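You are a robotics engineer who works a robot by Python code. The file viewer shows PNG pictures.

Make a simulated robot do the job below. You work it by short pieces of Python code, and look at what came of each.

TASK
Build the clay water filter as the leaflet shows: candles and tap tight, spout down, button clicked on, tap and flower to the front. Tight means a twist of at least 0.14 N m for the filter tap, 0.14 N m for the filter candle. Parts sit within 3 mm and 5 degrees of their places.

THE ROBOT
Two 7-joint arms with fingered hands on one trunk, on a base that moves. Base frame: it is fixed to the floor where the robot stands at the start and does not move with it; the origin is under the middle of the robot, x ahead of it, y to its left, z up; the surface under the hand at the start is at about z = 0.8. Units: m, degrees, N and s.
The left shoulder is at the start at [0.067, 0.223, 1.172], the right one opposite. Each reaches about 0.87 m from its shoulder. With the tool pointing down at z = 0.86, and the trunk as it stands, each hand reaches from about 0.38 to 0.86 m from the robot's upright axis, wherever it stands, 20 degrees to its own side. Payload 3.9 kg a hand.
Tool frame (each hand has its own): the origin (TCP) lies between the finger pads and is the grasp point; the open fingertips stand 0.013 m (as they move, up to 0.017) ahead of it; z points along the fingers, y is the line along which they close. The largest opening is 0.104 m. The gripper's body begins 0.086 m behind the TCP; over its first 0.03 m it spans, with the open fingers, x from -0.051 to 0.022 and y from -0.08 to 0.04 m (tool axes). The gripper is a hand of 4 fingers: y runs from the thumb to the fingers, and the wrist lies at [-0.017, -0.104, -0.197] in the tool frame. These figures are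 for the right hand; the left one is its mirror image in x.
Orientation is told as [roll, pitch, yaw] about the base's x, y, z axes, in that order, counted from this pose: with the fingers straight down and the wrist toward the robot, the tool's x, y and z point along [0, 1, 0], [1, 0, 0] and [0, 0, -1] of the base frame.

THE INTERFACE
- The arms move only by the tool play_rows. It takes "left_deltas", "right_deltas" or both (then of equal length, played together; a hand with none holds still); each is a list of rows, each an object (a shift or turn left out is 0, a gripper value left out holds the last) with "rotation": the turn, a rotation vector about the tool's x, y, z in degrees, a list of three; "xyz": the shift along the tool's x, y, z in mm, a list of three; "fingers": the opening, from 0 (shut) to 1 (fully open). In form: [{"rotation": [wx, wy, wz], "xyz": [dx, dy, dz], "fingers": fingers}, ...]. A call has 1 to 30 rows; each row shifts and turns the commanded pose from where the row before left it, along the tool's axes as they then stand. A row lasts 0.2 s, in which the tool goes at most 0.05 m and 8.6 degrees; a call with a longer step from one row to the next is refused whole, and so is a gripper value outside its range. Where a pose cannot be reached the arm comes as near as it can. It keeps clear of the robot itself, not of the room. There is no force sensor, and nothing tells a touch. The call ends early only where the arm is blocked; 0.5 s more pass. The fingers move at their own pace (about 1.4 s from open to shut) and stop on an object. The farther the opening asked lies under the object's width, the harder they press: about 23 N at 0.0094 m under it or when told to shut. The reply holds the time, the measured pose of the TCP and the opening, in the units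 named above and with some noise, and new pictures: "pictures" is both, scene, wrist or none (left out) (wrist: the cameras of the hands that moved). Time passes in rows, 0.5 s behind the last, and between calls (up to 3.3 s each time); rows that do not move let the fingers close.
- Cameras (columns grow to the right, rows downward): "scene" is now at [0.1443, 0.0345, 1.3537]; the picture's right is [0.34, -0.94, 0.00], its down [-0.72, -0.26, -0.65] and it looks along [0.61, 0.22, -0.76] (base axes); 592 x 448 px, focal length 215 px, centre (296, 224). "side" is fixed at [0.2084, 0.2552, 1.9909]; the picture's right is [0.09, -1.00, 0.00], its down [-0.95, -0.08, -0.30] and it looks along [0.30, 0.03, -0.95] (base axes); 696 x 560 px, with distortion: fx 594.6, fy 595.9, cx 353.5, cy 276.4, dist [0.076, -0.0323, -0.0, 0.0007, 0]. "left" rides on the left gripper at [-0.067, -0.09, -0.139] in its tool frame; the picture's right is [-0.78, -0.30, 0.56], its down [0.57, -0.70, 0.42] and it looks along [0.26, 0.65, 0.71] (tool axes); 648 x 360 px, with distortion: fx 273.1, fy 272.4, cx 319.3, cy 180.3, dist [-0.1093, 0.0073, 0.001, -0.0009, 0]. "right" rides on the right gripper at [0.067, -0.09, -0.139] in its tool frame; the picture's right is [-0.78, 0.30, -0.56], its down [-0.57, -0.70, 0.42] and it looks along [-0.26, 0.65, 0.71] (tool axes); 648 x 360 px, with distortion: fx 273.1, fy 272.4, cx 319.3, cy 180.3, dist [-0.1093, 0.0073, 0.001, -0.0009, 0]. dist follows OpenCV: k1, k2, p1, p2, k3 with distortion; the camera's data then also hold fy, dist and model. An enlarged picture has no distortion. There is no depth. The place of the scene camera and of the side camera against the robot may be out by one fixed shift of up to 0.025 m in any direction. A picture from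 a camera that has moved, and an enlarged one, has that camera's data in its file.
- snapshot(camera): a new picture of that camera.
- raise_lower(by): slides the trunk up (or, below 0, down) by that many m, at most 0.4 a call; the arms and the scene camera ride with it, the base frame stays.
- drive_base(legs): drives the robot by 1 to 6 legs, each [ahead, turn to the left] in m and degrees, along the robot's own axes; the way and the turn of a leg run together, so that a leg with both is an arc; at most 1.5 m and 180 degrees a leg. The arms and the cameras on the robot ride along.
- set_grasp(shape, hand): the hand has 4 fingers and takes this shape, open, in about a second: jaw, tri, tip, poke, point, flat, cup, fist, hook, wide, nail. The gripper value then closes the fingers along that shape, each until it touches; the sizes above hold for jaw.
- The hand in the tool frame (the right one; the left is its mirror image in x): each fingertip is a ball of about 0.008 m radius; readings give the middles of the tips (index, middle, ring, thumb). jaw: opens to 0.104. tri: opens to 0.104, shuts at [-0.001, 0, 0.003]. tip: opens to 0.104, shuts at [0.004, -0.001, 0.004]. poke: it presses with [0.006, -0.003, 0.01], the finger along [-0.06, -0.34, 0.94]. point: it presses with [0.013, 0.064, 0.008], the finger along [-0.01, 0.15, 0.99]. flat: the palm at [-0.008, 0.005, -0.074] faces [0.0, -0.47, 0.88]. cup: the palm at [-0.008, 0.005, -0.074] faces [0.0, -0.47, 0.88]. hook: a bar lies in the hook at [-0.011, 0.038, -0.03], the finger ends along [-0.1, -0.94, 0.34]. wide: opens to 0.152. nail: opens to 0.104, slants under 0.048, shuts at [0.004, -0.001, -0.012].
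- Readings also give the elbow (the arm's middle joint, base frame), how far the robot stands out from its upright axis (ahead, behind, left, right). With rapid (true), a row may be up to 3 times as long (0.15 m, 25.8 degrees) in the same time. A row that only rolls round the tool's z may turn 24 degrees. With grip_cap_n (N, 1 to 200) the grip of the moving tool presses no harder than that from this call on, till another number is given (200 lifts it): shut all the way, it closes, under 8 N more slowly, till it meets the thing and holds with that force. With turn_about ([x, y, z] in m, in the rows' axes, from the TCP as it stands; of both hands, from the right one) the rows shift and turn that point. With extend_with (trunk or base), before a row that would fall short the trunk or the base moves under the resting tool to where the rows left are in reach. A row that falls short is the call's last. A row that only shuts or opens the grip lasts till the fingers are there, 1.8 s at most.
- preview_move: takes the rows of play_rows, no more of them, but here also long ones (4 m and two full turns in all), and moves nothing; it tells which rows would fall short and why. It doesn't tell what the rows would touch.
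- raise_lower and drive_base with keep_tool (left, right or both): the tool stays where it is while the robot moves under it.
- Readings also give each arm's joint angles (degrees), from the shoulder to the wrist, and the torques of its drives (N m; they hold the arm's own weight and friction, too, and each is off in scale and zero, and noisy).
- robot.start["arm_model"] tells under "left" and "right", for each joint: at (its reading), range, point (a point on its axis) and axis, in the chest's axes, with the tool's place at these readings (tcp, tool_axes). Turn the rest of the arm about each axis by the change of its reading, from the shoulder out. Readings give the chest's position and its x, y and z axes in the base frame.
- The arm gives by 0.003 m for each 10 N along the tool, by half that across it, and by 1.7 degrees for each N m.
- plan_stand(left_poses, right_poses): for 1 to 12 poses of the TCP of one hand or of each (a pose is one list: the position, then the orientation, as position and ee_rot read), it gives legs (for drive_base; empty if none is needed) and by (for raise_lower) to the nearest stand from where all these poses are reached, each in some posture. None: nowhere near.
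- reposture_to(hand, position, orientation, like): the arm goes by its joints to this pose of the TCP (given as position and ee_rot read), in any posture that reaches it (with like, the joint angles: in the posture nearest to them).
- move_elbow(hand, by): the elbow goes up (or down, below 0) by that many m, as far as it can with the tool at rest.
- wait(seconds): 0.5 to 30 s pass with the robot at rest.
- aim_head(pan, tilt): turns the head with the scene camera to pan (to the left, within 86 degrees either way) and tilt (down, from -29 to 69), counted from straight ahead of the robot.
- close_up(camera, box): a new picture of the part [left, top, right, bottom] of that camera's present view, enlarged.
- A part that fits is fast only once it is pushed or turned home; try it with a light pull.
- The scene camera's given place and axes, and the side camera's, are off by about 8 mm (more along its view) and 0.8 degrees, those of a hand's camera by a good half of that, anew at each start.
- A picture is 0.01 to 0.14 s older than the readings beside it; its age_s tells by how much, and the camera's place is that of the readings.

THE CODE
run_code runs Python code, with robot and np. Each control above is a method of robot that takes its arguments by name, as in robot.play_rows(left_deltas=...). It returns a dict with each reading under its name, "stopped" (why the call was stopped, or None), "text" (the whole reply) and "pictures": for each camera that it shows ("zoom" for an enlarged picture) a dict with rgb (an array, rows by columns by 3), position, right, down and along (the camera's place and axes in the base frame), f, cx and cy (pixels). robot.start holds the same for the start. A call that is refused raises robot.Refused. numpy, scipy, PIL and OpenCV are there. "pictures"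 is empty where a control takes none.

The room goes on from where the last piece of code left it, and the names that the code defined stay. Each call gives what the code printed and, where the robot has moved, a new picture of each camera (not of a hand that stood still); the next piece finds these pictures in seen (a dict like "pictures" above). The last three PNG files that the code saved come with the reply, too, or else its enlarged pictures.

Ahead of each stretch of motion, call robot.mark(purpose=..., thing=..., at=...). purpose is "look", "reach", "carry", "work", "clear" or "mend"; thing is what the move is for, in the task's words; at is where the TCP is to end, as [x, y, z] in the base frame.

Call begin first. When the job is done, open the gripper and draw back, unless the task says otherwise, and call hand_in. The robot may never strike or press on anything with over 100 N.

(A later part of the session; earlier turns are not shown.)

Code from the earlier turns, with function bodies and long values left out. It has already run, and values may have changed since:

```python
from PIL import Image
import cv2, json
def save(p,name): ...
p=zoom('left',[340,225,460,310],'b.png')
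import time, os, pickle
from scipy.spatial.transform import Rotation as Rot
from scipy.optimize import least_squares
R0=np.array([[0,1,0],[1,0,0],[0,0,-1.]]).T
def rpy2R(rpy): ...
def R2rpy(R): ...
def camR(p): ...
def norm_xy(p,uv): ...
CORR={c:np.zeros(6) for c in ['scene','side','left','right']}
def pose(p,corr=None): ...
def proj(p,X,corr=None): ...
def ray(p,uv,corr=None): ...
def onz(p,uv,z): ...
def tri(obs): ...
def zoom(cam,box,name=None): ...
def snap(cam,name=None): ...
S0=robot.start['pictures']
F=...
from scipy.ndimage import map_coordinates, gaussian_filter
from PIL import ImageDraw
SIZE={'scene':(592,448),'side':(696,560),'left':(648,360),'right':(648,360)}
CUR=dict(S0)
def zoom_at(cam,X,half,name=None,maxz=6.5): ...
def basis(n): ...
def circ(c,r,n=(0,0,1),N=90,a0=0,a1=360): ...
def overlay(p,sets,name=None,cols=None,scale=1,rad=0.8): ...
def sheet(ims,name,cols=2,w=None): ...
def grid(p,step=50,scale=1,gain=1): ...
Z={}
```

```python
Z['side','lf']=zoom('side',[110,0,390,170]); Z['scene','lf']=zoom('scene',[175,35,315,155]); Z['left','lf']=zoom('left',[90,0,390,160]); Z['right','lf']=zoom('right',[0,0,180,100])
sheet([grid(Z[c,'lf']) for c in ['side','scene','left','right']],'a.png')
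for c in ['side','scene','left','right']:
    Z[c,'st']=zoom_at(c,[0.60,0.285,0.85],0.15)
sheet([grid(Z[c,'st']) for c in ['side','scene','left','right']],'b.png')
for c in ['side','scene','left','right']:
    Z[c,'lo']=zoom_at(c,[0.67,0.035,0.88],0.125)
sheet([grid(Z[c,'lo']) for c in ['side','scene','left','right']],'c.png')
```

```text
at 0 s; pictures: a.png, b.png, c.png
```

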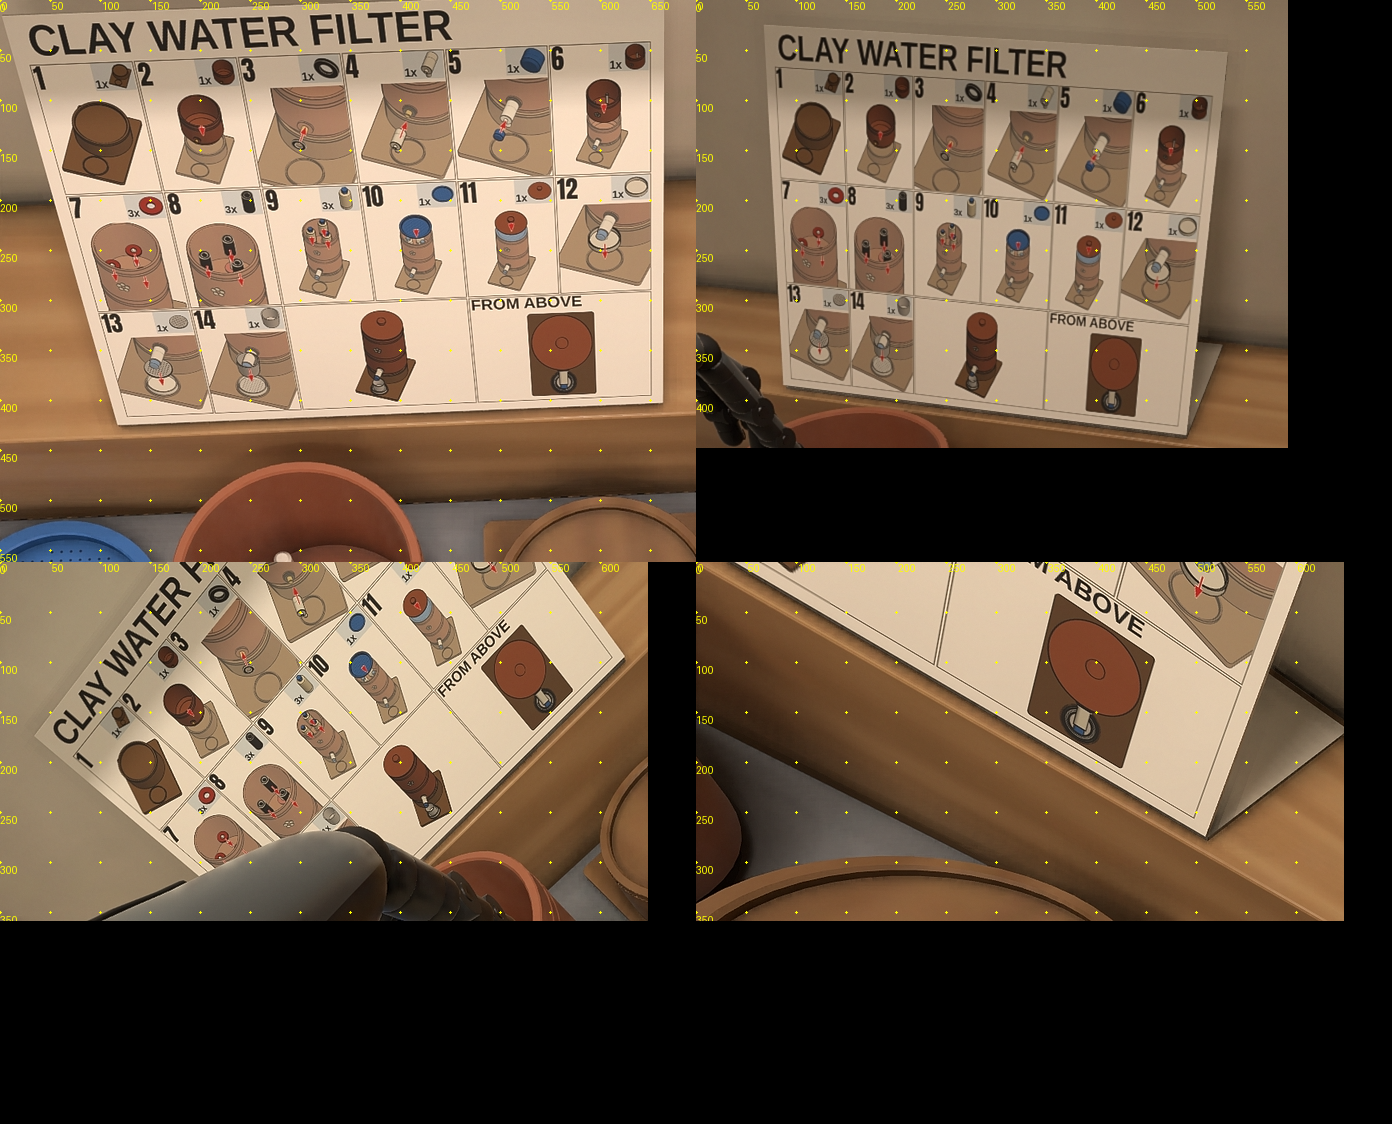

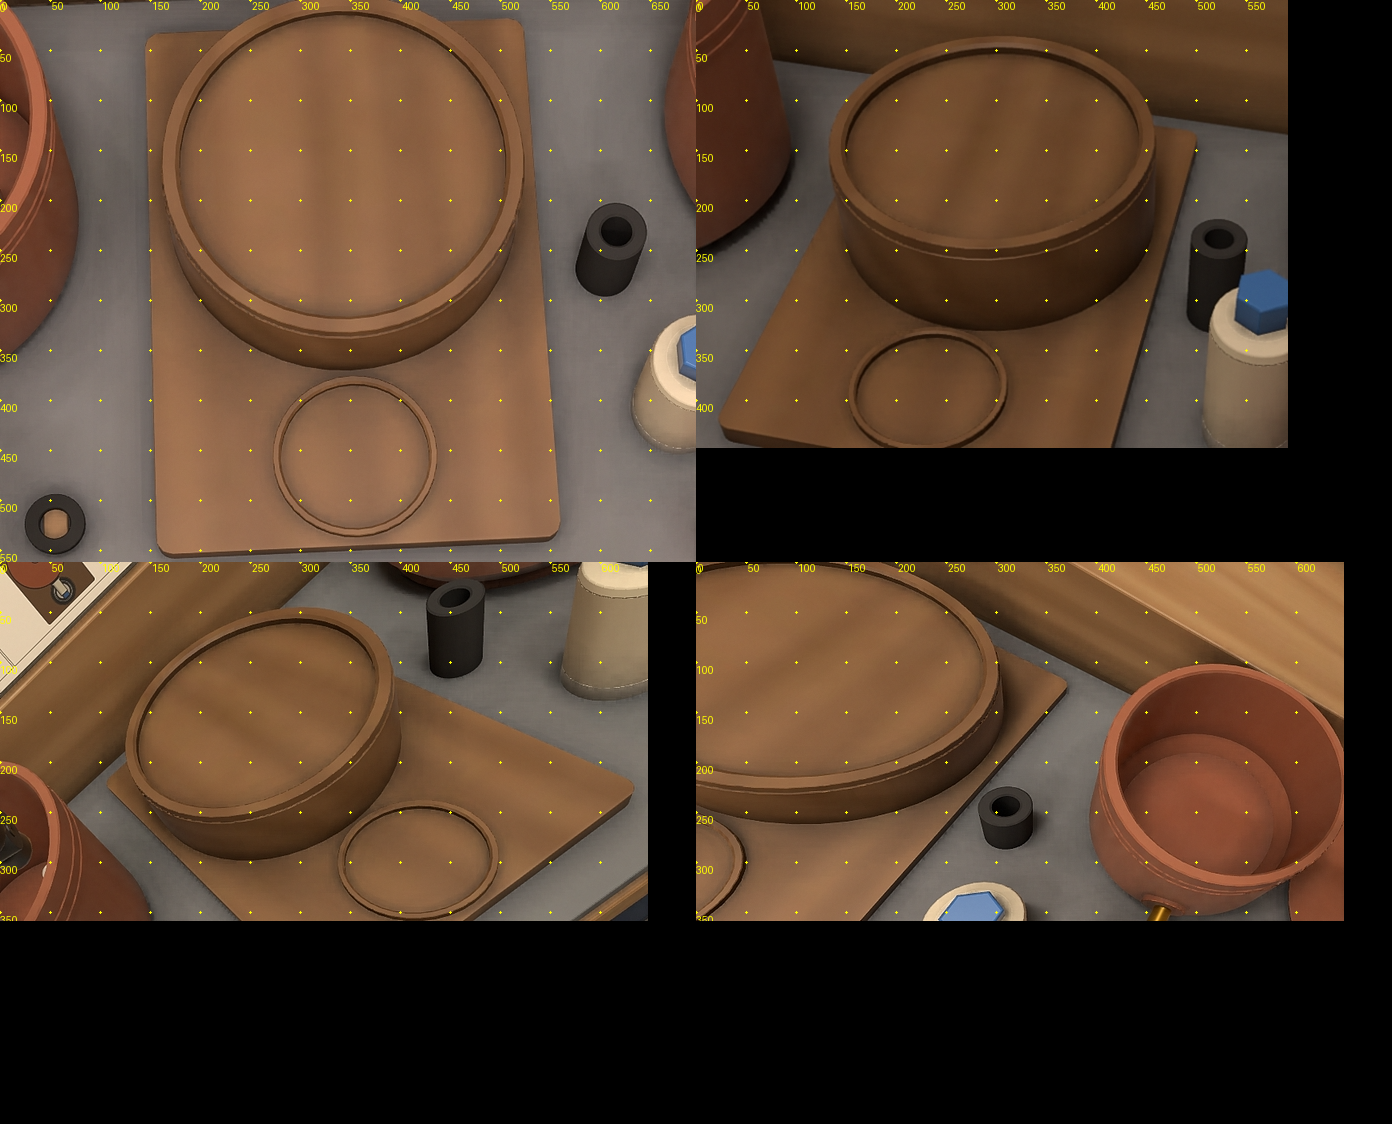

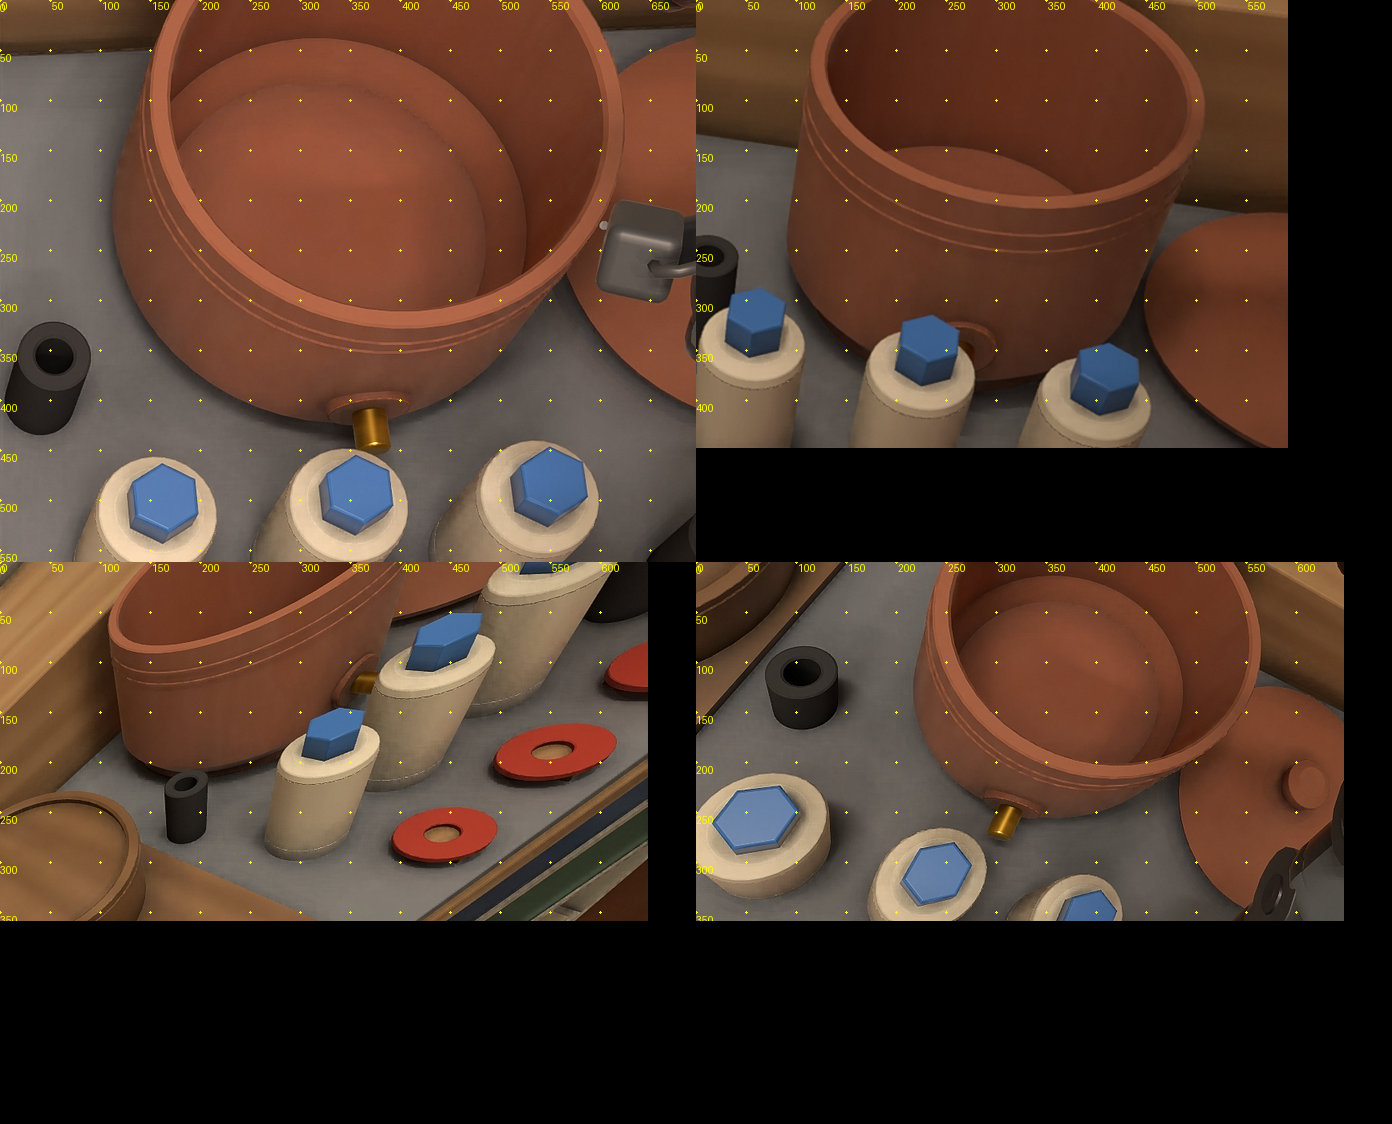

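```python
PT={}  # name -> list of (p,uv)
def add(n,p,uv): PT.setdefault(n,[]).append((p,np.array(uv,float)))
OFF={'side':(0,0),'scene':(696,0),'left':(0,562),'right':(696,562)}
def addS(n,key,**kw):
    for c,uv in kw.items(): add(n,Z[c,key],np.array(uv)-OFF[c])
addS('w1','w',side=(155,237),scene=(844,164),left=(416,840),right=(978,788))
addS('w2','w',side=(403,226),scene=(1010,195),left=(572,723),right=(1118,818))
addS('w3','w',side=(650,215),scene=(1181,227),right=(1238,844))
addS('sl1','st',side=(616,232),scene=(1219,238),left=(455,597),right=(1005,806))
addS('c1','lo',side=(165,499),scene=(756,311),left=(335,720),right=(755,819))
addS('c2','lo',side=(359,490),scene=(930,339),left=(448,628),right=(937,872))
addS('lfBR','lf',side=(663,402),scene=(1187,434),left=(624,657),right=(1206,836))
addS('lfknob','lf',side=(561.5,342.5),scene=(1114,364),left=(520,669),right=(1095,669))
addS('lfTL','lf',side=(5,14),scene=(765,25),left=(35,736))
addS('lfBL','lf',side=(118,424),scene=(783,385))
addS('lfc1','lf',side=(31,66),scene=(776,67),left=(74,753))
addS('lfc2','lf',side=(469,298),scene=(1048,311),left=(434,692))
addS('lfc3','lf',side=(477,402),scene=(1043,409),left=(502,768),right=(936,665))
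PRI={'scene':(0.8,0.015),'side':(0.8,0.015),'left':(0.45,0.004),'right':(0.45,0.004)}
CAMS=['scene','side','left','right']
def ba(PT,sig=1.0):
    names=[n for n in PT if len(PT[n])>1]; X0=np.array([tri(PT[n])[0] for n in names])
    def f(x):
        corr={c:x[6*i:6*i+6] for i,c in enumerate(CAMS)}; X=x[24:].reshape(-1,3); r=[]
        for n,Xi in zip(names,X):
            for p,uv in PT[n]: r+=list((proj(p,Xi,corr)[0]-uv)/sig)
        for c in CAMS: r+=list(corr[c][:3]/np.radians(PRI[c][0]/1.7))+list(corr[c][3:]/(PRI[c][1]/1.7))
        return np.array(r)
    s=least_squares(f,np.r_[np.concatenate([CORR[c] for c in CAMS]),X0.ravel()],loss='soft_l1',x_scale=0.001)
    for i,c in enumerate(CAMS): CORR[c]=s.x[6*i:6*i+6]; print(c,np.degrees(CORR[c][:3]),CORR[c][3:]*1000)
    print('rms',np.sqrt(np.mean(s.fun[:-24]**2)),np.abs(s.fun[:-24]).max())
    return dict(zip(names,s.x[24:].reshape(-1,3)))
XP=ba(PT)
for n in XP: print(n,XP[n],tri(PT[n])[1])
```

```text
scene [-0.2106 -0.0456 -0.2603] [  5.2421   4.3673 -16.2345]
side [-0.3583 -0.2558 -0.2114] [ 9.5181  3.3972 13.0214]
left [ 0.0539 -0.0899 -0.0598] [-1.6554  0.0695  2.0043]
right [-0.1048  0.062   0.0396] [ 0.5489  0.6711 -1.0127]
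rms 0.5532890430782327 2.4171500076986376
w1 [0.484  0.075  0.8254] [np.float64(0.1), np.float64(0.2), np.float64(0.1), np.float64(0.0)]
w2 [0.4942 0.0008 0.8252] [np.float64(0.2), np.float64(0.1), np.float64(0.1), np.float64(0.2)]
w3 [ 0.5046 -0.0734  0.8249] [np.float64(0.1), np.float64(0.1), np.float64(0.1)]
sl1 [0.6138 0.15   0.8736] [np.float64(0.2), np.float64(0.2), np.float64(0.2), np.float64(0.2)]
c1 [0.5431 0.1082 0.92  ] [np.float64(0.4), np.float64(0.7), np.float64(1.2), np.float64(0.5)]
c2 [0.5539 0.0342 0.9193] [np.float64(0.2), np.float64(0.3), np.float64(0.2), np.float64(0.3)]
lfBR [0.7778 0.2572 0.9467] [np.float64(0.2), np.float64(0.6), np.float64(0.5), np.float64(0.2)]
lfknob [0.7933 0.3354 0.9945] [np.float64(0.6), np.float64(0.2), np.float64(0.5), np.float64(0.2)]
lfTL [0.8701 0.6915 1.2055] [np.float64(0.8), np.float64(0.2), np.float64(1.0)]
lfBL [0.7196 0.6719 0.9477] [np.float64(0.5), np.float64(0.5)]
lfc1 [0.854  0.6795 1.1797] [np.float64(1.4), np.float64(0.5), np.float64(1.3)]
lfc2 [0.8047 0.4044 1.027 ] [np.float64(0.8), np.float64(0.6), np.float64(0.6)]
lfc3 [0.7611 0.3986 0.953 ] [np.float64(0.4), np.float64(0.5), np.float64(0.9), np.float64(0.2)]
at 0 s; pictures: none, as the robot has not moved
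```

```python
def lab(p):
    if '_lab' not in p:
        L=cv2.cvtColor(p['rgb'],cv2.COLOR_RGB2LAB).astype(np.float32)
        p['_lab']=np.stack([gaussian_filter(L[...,k],0.9) for k in range(3)],-1)
    return p['_lab']
def edges(p,c,r,n=(0,0,1),w=0.002,N=90,arc=(0,360),thr=1.0,pol=0):
    P0=circ(c,r,n,N,*arc); uv=proj(p,P0); u2=proj(p,circ(c,r,n,N,arc[0]+.5,arc[1]+.5)); uo=proj(p,circ(c,r+0.001,n,N,*arc))
    tg=u2-uv; tg/=np.linalg.norm(tg,axis=1,keepdims=True); nn=np.c_[tg[:,1],-tg[:,0]]
    sg=np.sign(np.sum(nn*(uo-uv),1)); nn*=sg[:,None]
    R,t=pose(p); k=max(2.5,w*p['f']/((np.asarray(c)-t)@R[:,2])); s=np.arange(-k,k+.01,.25); L=lab(p); H,W=L.shape[:2]; out=[]
    for q,d in zip(uv,nn):
        pts=q+s[:,None]*d
        if pts.min()<2 or pts[:,0].max()>W-3 or pts[:,1].max()>H-3: continue
        v=np.stack([map_coordinates(L[...,j],[pts[:,1],pts[:,0]],order=1) for j in range(3)],1)
        g=np.gradient(v,axis=0)*4; m=np.linalg.norm(g*[1,1.5,1.5],axis=1)
        if pol: m=m*(np.sign(g[:,0])==pol)
        m=gaussian_filter(m,1.5); i=m.argmax()
        if 0<i<len(s)-1 and m[i]>thr: out.append(pts[i])
    return np.array(out).reshape(-1,2)
def cres(p,E,c,r,n=(0,0,1),corr=None):
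    # image distance of edge points to the projected circle, in mm at the circle's depth
    t,d=ray(p,E,corr); u,v,n=basis(n); c=np.asarray(c); X=t+d*(((c-t)@n)/(d@n))[:,None]-c
    rho=np.linalg.norm(X,axis=1); e=X/rho[:,None]; tg=np.cross(n,e); m=np.cross(tg,d); m/=np.linalg.norm(m,axis=1,keepdims=True)
    return 1000*(rho-r)*np.abs(np.sum(e*m,1))
def fitcirc(ps,c,r,n=(0,0,1),ws=(0.003,0.002,0.001),fixz=False,fixr=False,arc=(0,360),pol=0,freen=False,show=None,N=90):
    c=np.array(c,float); n=np.array(n,float)
    for w in ws:
        Es=[edges(p,c,r,n,w,arc=(arc[i] if isinstance(arc,list) else arc),pol=pol,N=N) for i,p in enumerate(ps)]
        u,v,n=basis(n)
        def un(x): return c+np.array([x[0],x[1],0 if fixz else x[2]]), (r if fixr else r+x[3]), (n+(x[4]*u+x[5]*v)*10 if freen else n)
        f=lambda x: np.concatenate([cres(p,E,*un(x)) for p,E in zip(ps,Es) if len(E)]+[x*1.0])
        s=least_squares(f,np.zeros(6),loss='cauchy',f_scale=0.3,x_scale=0.001); c,r,n=un(s.x); n=n/np.linalg.norm(n)
    if show: sheet([overlay(p,[circ(c,r,n,60),E]) for p,E in zip(ps,Es)],show)
    return dict(c=c,r=r,n=n,med=float(np.median(np.abs(s.fun[:-6]))),E=list(zip(ps,Es)))
def pr(n,f): print(n,'c',f['c'],'r %.4f'%f['r'],'med %.2f'%f['med'],[len(e) for _,e in f['E']], '' if abs(f['n'][2]-1)<1e-9 else f['n'])
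def circ_from(obs,z0):
    # obs: list of (p, pixel points on the circle)
    X=np.vstack([onz(p,uv,z0).reshape(-1,3) for p,uv in obs]); c=X.mean(0); r=np.linalg.norm(X-c,axis=1).mean()
    s=least_squares(lambda x: np.concatenate([cres(p,np.array(uv,float),x[:3],x[3]) for p,uv in obs]+[[(x[2]-z0)*1]]),np.r_[c,r],x_scale=0.001)
    return s.x[:3],s.x[3]
def so(c,key,pts): return (Z[c,key],np.array(pts,float)-OFF[c])
G={}
c,r=circ_from([so('side','st',[(163,165),(523,160),(345,333)]),so('scene','st',[(829,148),(1155,135),(1000,36),(980,249)]),so('left','st',[(126,745),(310,607),(394,670)])],0.88); print(c,r)
ps=[Z[c_,'st'] for c_ in CAMS]
G['stand_o']=fitcirc(ps,c,r,ws=(0.0015,0.001),show='a.png'); pr('stand_o',G['stand_o'])
G['stand_i']=fitcirc(ps,G['stand_o']['c'],r-0.008,ws=(0.002,0.001)); pr('stand_i',G['stand_i'])
c,r=circ_from([so('side','st',[(274,455),(437,455),(355,377),(355,536)]),so('scene','st',[(848,390),(1007,385),(935,327)]),so('left','st',[(338,860),(498,858),(420,800)])],0.83); print(c,r)
G['ring_o']=fitcirc(ps,c,r,ws=(0.001,0.001),show='b.png'); pr('ring_o',G['ring_o'])
G['ring_i']=fitcirc(ps,G['ring_o']['c'],r-0.003,ws=(0.001,0.001)); pr('ring_i',G['ring_i'])
for c_ in CAMS: Z[c_,'lo2']=zoom_at(c_,[0.69,0.025,0.93],0.12)
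c,r=circ_from([so('side','lo',[(151,100),(623,120),(410,328)]),so('scene','lo',[(810,65),(1205,108),(1040,208)]),so('right','lo',[(1260,645),(1110,777),(933,610)])],0.94); print(c,r)
ps=[Z[c_,'lo2'] for c_ in CAMS]
G['low_o']=fitcirc(ps,c,r,ws=(0.002,0.001),show='c.png'); pr('low_o',G['low_o'])
G['low_i']=fitcirc(ps,G['low_o']['c'],r-0.007,ws=(0.002,0.001)); pr('low_i',G['low_i'])
```

```text
[0.6325 0.2863 0.8886] 0.08821768450646487
stand_o c [0.6336 0.2869 0.888 ] r 0.0883 med 0.13 [90, 80, 89, 46] 
stand_i c [0.6333 0.2869 0.8858] r 0.0806 med 0.18 [72, 75, 86, 42] 
[0.4998 0.2683 0.8318] 0.04047063813944972
ring_o c [0.5003 0.2685 0.8313] r 0.0404 med 0.13 [58, 90, 81, 25] 
ring_i c [0.5002 0.2687 0.8298] r 0.0375 med 0.19 [66, 65, 75, 20] 
[0.6997 0.035  0.9524] 0.09123574635142566
low_o c [0.6997 0.0349 0.9524] r 0.0915 med 0.12 [90, 88, 43, 66] 
low_i c [0.6986 0.0352 0.953 ] r 0.0836 med 0.22 [59, 88, 43, 67]
at 0 s; pictures: a.png, b.png, c.png
```

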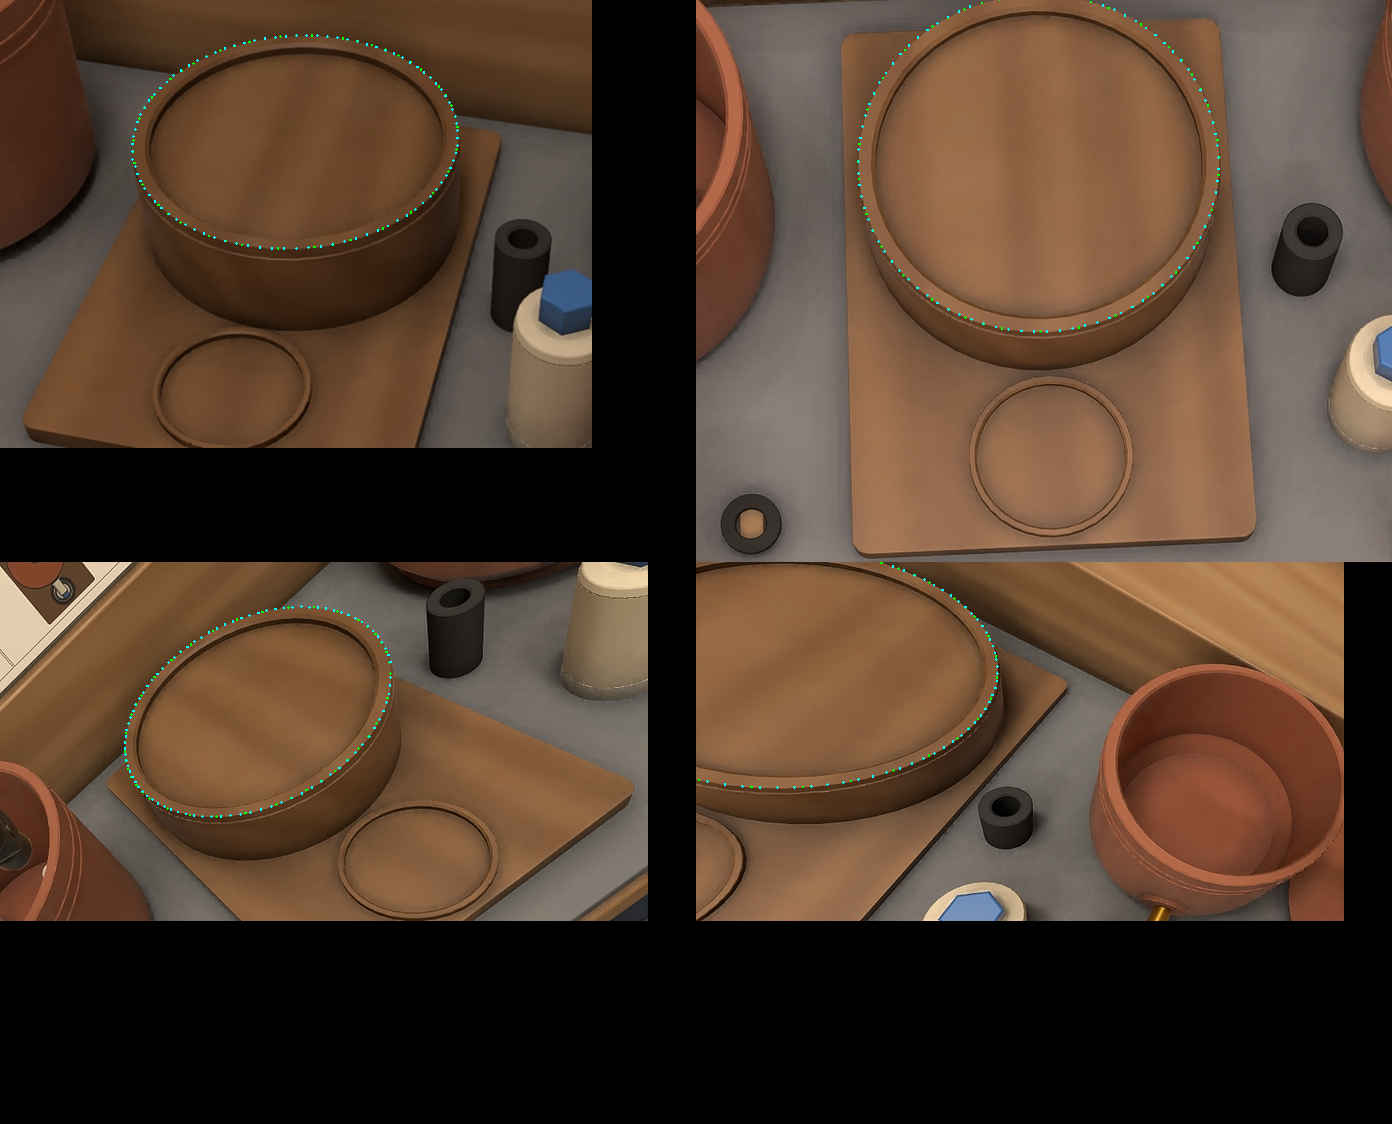

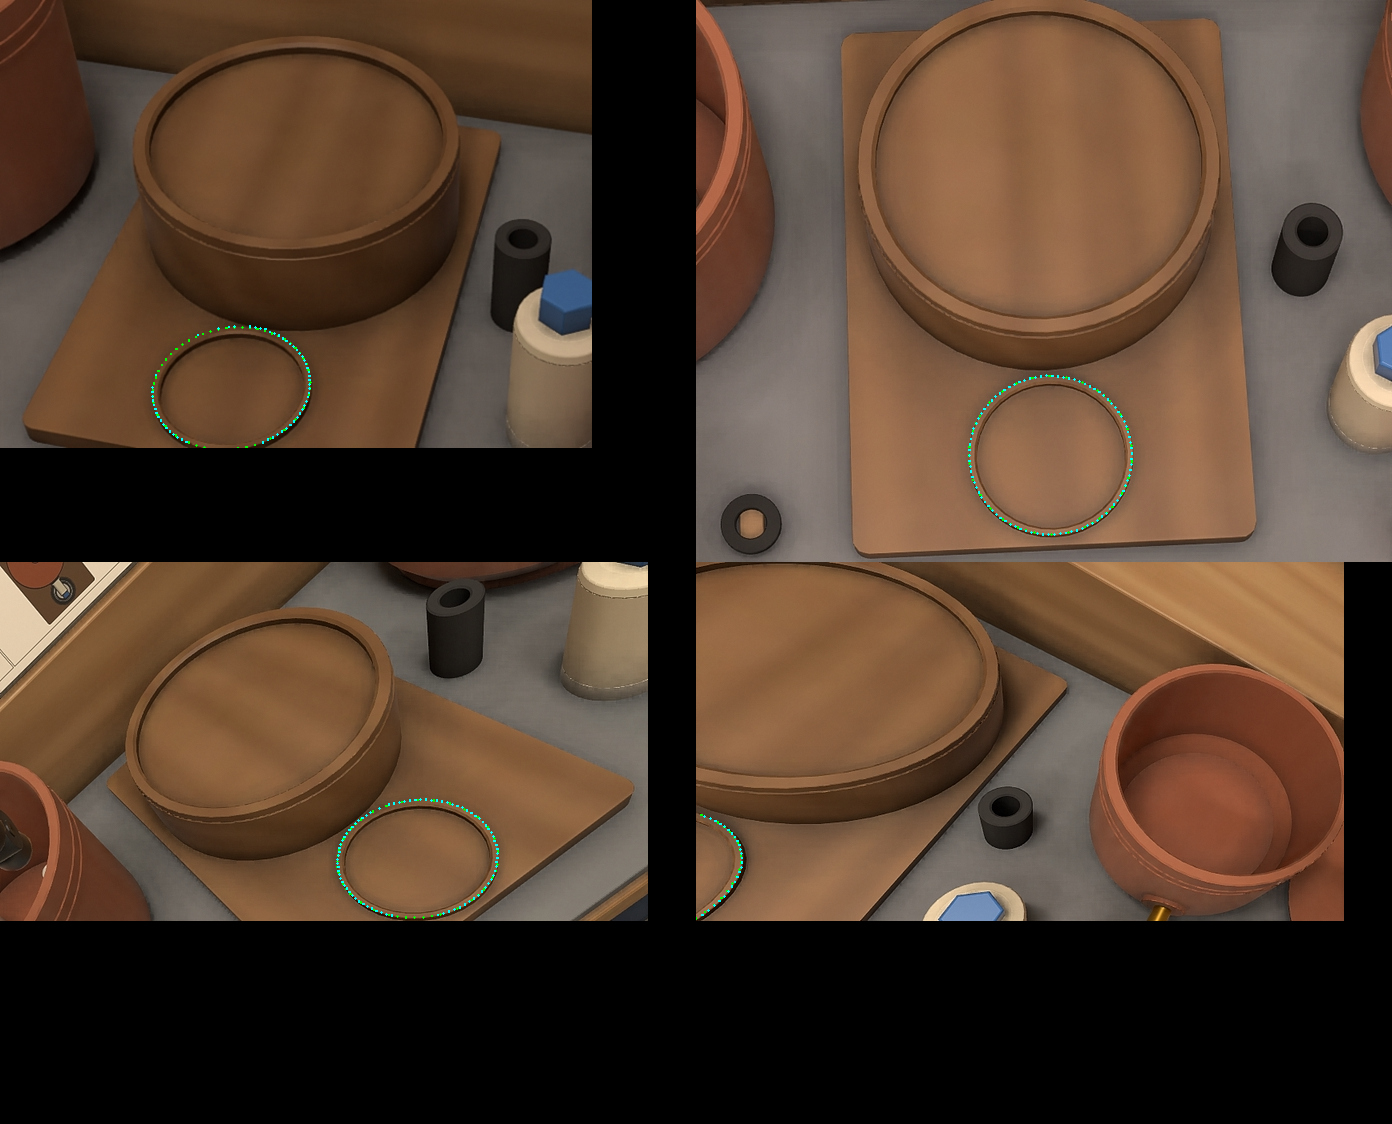

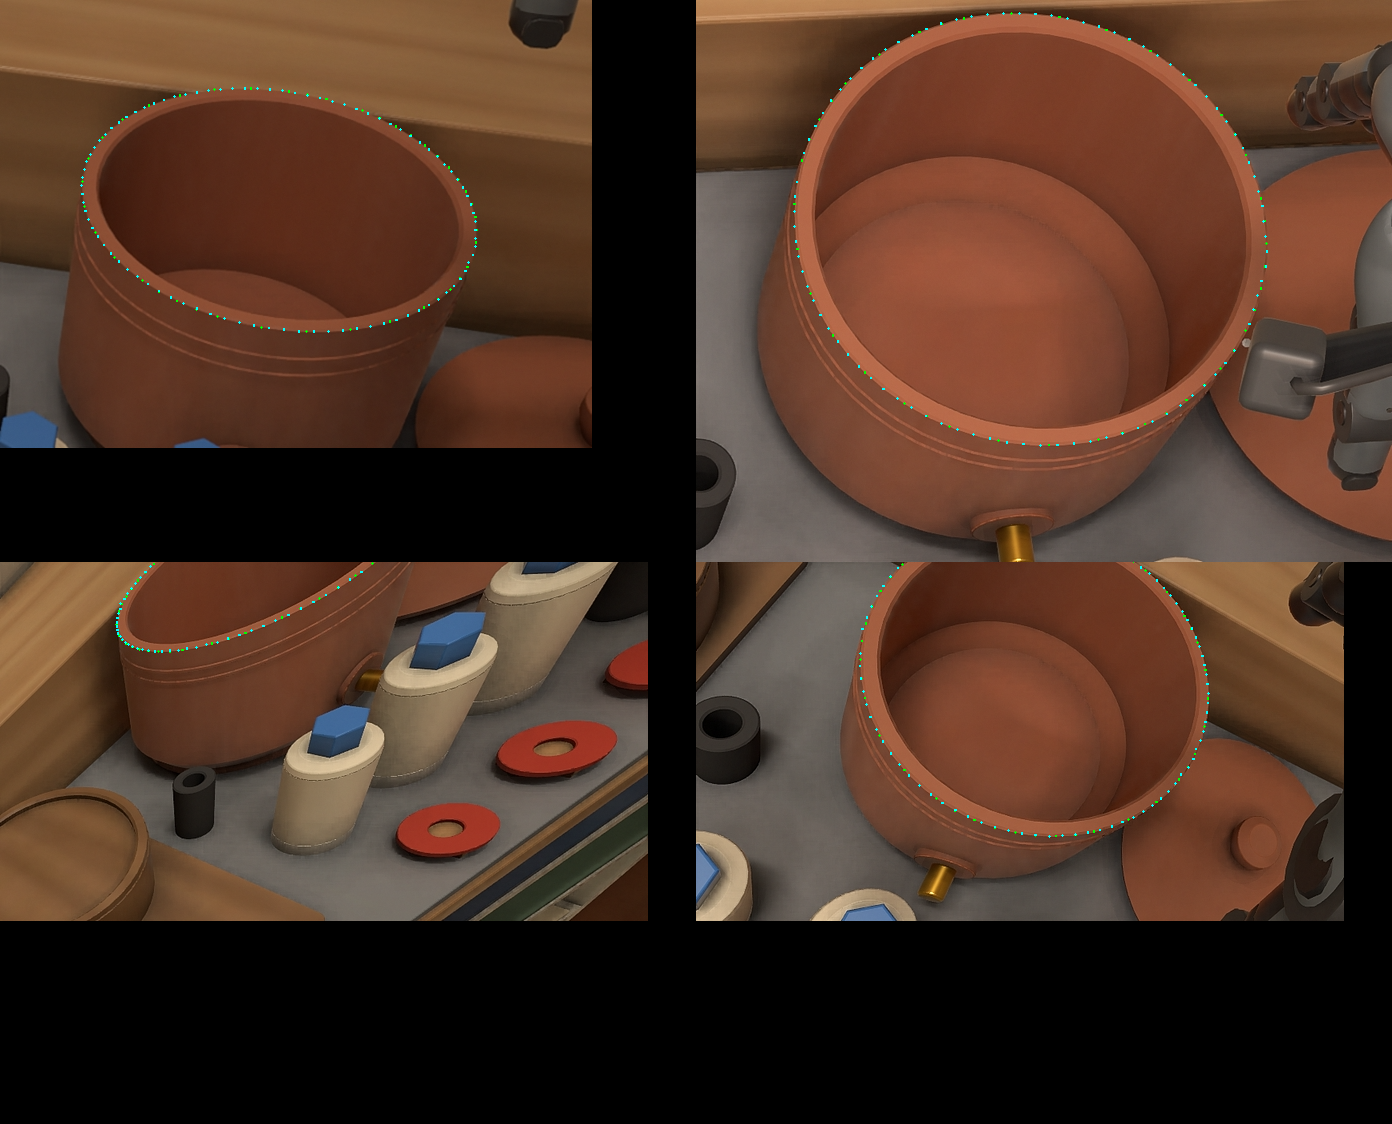

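```python
for c_ in ['side','scene','left']: Z[c_,'up']=zoom_at(c_,[0.60,0.52,0.90],0.135)
sheet([grid(Z[c_,'up']) for c_ in ['side','scene','left']],'a.png')
for c_ in ['side','scene','left']: Z[c_,'ll']=zoom_at(c_,[0.46,0.75,0.83],0.11)
sheet([grid(Z[c_,'ll']) for c_ in ['side','scene','left']],'b.png')
for c_ in ['side','scene','left']: Z[c_,'tp']=zoom_at(c_,[0.455,0.49,0.83],0.09)
sheet([grid(Z[c_,'tp']) for c_ in ['side','scene','left']],'c.png')
```

```text
at 0 s; pictures: a.png, b.png, c.png
```

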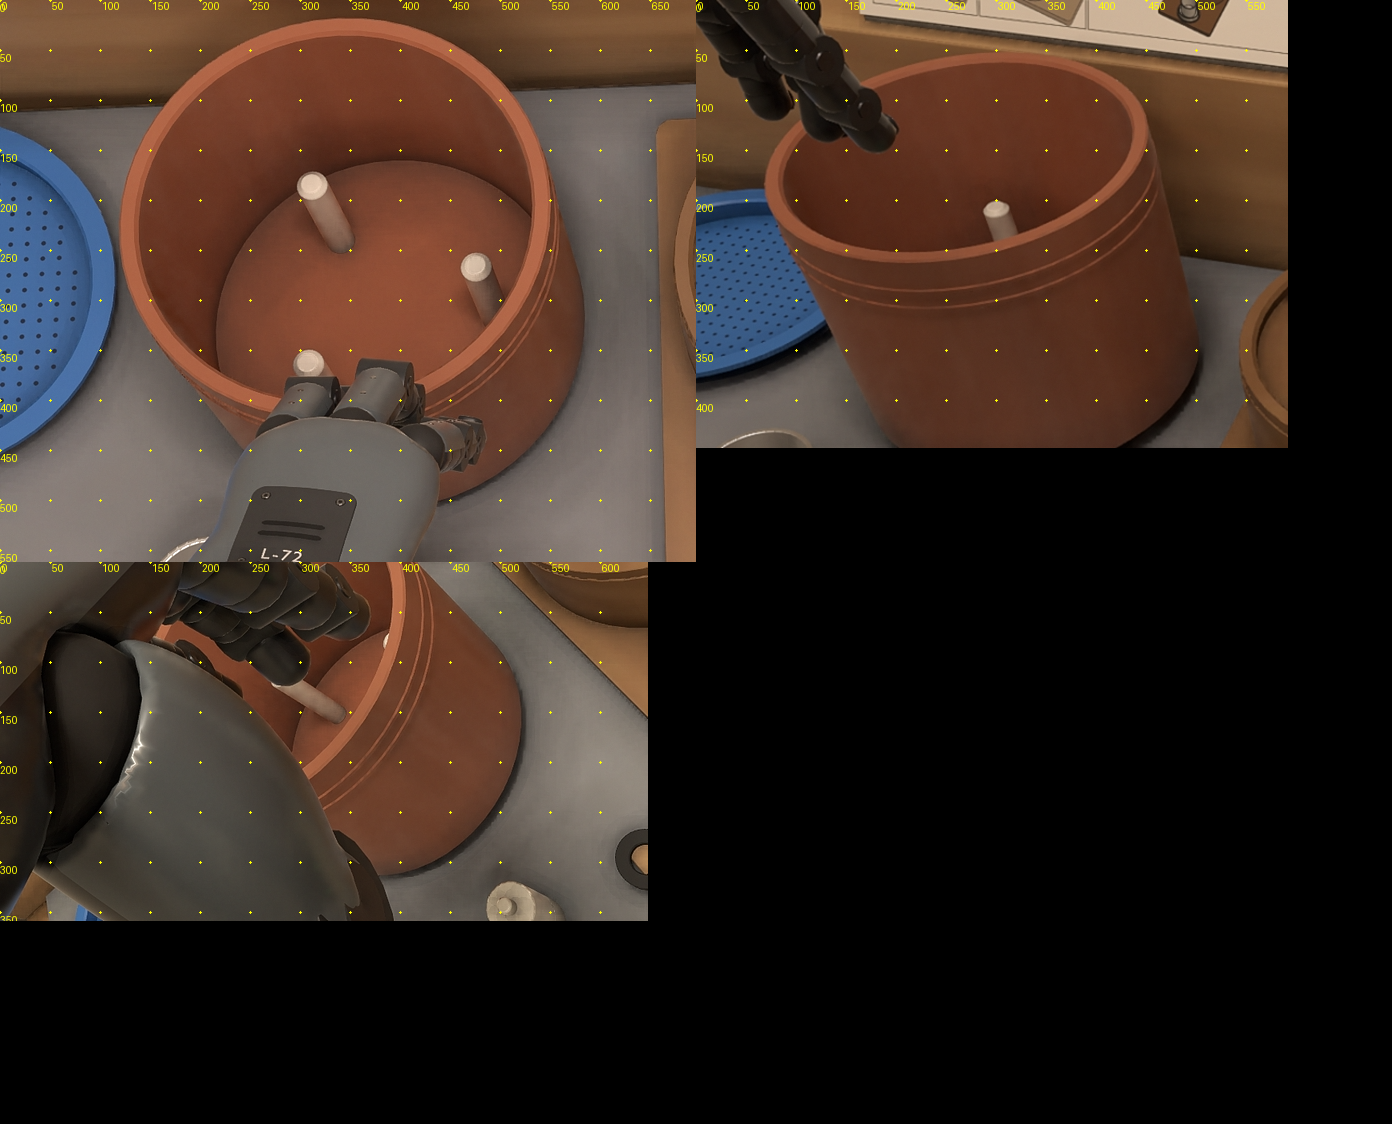

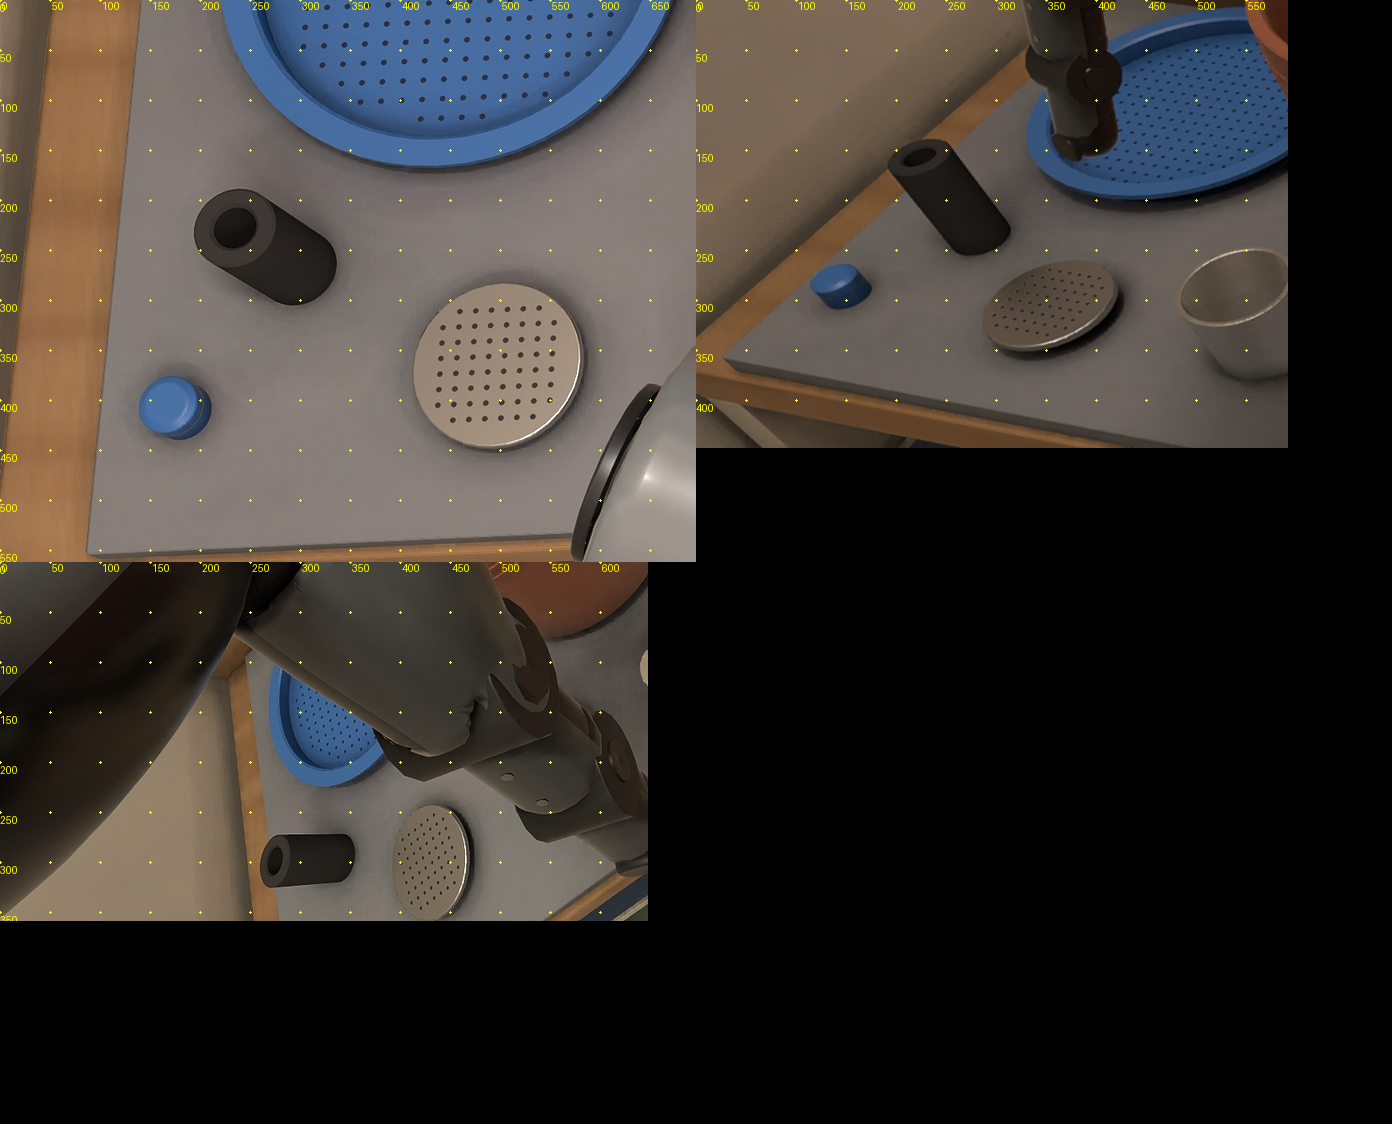

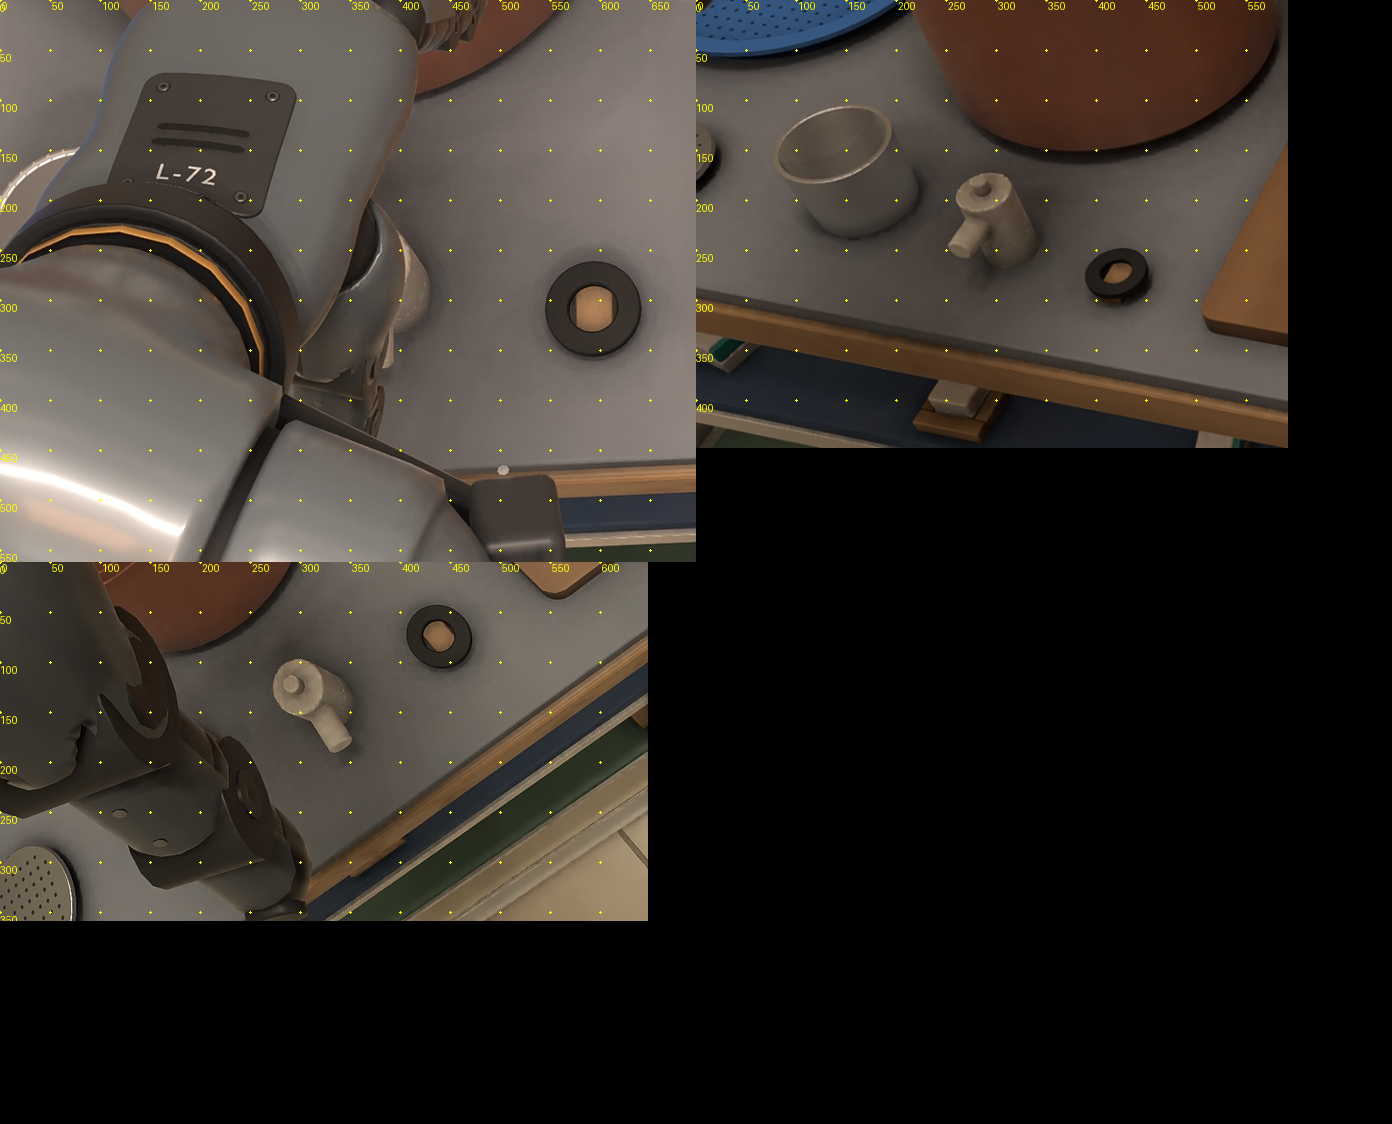

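```python
addS('sl3','ll',side=(234.5,228),scene=(919,157),left=(275,860))
addS('seal','tp',side=(593,307),scene=(1116.5,272),left=(438,635.5))
addS('btn','ll',side=(169,404),scene=(836,277.5))
addS('stem','tp',scene=(979,183),left=(291,684))
addS('pegA','up',side=(312,184),scene=(996,208))
addS('matFL','ll',side=(87,551),scene=(722,357))
addS('grid','ll',side=(497,364),scene=(1050,304),left=(430,863))
addS('spout','tp',scene=(960,249),left=(340,743))
XP=ba(PT)
for n in XP: print(n,XP[n],np.array(tri(PT[n])[1]))
def refit(f,**k):
    return fitcirc([p for p,_ in f['E']],f['c'],f['r'],ws=(0.001,0.001),**k)
for k in list(G): G[k]=refit(G[k]); pr(k,G[k])
c,r=circ_from([so('side','up',[(120,228),(550,200),(345,18),(200,385)]),so('scene','up',[(765,185),(1147,130),(1010,54),(910,262)])],0.95); print(c,r)
ps=[Z[c_,'up'] for c_ in ['side','scene','left']]
G['up_o']=fitcirc(ps,c,r,ws=(0.002,0.001),show='a.png'); pr('up_o',G['up_o'])
G['up_i']=fitcirc(ps,G['up_o']['c'],r-0.008,ws=(0.002,0.001)); pr('up_i',G['up_i'])
zp=XP['pegA'][2]
for uv in [(312,184),(476,266),(308,362)]:
    X=onz(Z['side','up'],uv,zp); d=X-G['up_o']['c']; print(X,np.hypot(d[0],d[1]),np.degrees(np.arctan2(d[1],d[0])))
```

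```text
scene [-0.0291  0.0911 -0.3421] [  3.8831   7.1832 -15.8832]
side [-0.374  -0.1392 -0.2251] [ 7.0546  3.2605 12.8356]
left [-0.0366 -0.0991 -0.003 ] [-1.977  -0.1402  1.8094]
right [-0.0819  0.0783  0.0111] [ 0.5064  0.8332 -0.8588]
rms 0.5883957635681667 3.0641925449078826
w1 [0.484  0.0748 0.8242] [0.1 0.2 0.2 0.1]
w2 [0.4943 0.0004 0.824 ] [0.2 0.1 0.2 0.2]
w3 [ 0.5047 -0.0739  0.8239] [0.1 0.1 0.1]
sl1 [0.6141 0.1499 0.8726] [0.2 0.3 0.2 0.2]
c1 [0.5433 0.1081 0.9187] [0.4 0.9 1.4 0.5]
c2 [0.5541 0.034  0.9182] [0.3 0.4 0.3 0.3]
lfBR [0.7782 0.2575 0.946 ] [0.4 0.8 0.6 0.2]
lfknob [0.7936 0.3357 0.9939] [0.5 0.2 0.4 0.2]
lfTL [0.8694 0.6918 1.2054] [0.8 0.3 0.7]
lfBL [0.7198 0.6723 0.9466] [0.5 0.5]
lfc1 [0.8535 0.6801 1.1794] [1.4 0.7 1.6]
lfc2 [0.8046 0.4047 1.0266] [0.8 0.5 0.6]
lfc3 [0.7613 0.3988 0.9524] [0.3 0.4 0.7 0.2]
sl3 [0.4639 0.7752 0.8729] [0.4 0.1 0.6]
seal [0.4535 0.4131 0.8239] [0.1 0.  0.1]
btn [0.405  0.8065 0.8266] [0.4 0.4]
stem [0.4548 0.4795 0.8623] [0. 0.]
pegA [0.6417 0.5428 0.8955] [0. 0.]
matFL [0.3487 0.8307 0.8138] [0.3 0.3]
grid [0.4315 0.6879 0.8241] [0.6 0.3 0.9]
spout [0.4258 0.4748 0.847 ] [0.1 0.1]
stand_o c [0.634  0.2871 0.887 ] r 0.0885 med 0.12 [90, 80, 90, 46] 
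stand_i c [0.6335 0.287  0.885 ] r 0.0808 med 0.20 [79, 76, 88, 43] 
ring_o c [0.5005 0.2686 0.8299] r 0.0405 med 0.12 [66, 90, 80, 26] 
ring_i c [0.5004 0.2687 0.8283] r 0.0375 med 0.19 [67, 66, 81, 24] 
low_o c [0.7    0.0348 0.9517] r 0.0917 med 0.11 [90, 90, 43, 66] 
low_i c [0.699  0.0351 0.9522] r 0.0838 med 0.19 [63, 89, 42, 64] 
[0.6017 0.5122 0.9641] 0.09162277935255447
up_o c [0.602  0.5122 0.9645] r 0.0917 med 0.11 [85, 84, 29] 
up_i c [0.6021 0.5123 0.9634] r 0.0836 med 0.12 [75, 85, 30] 
[0.6417 0.5428 0.8955] 0.050152882665068975 37.667969841740586
[0.6089 0.4627 0.8955] 0.049929697283790625 -82.0063498918529
[0.5565 0.5311 0.8955] 0.049277943873288516 157.35564182973638
at 0 s; pictures: a.png
```

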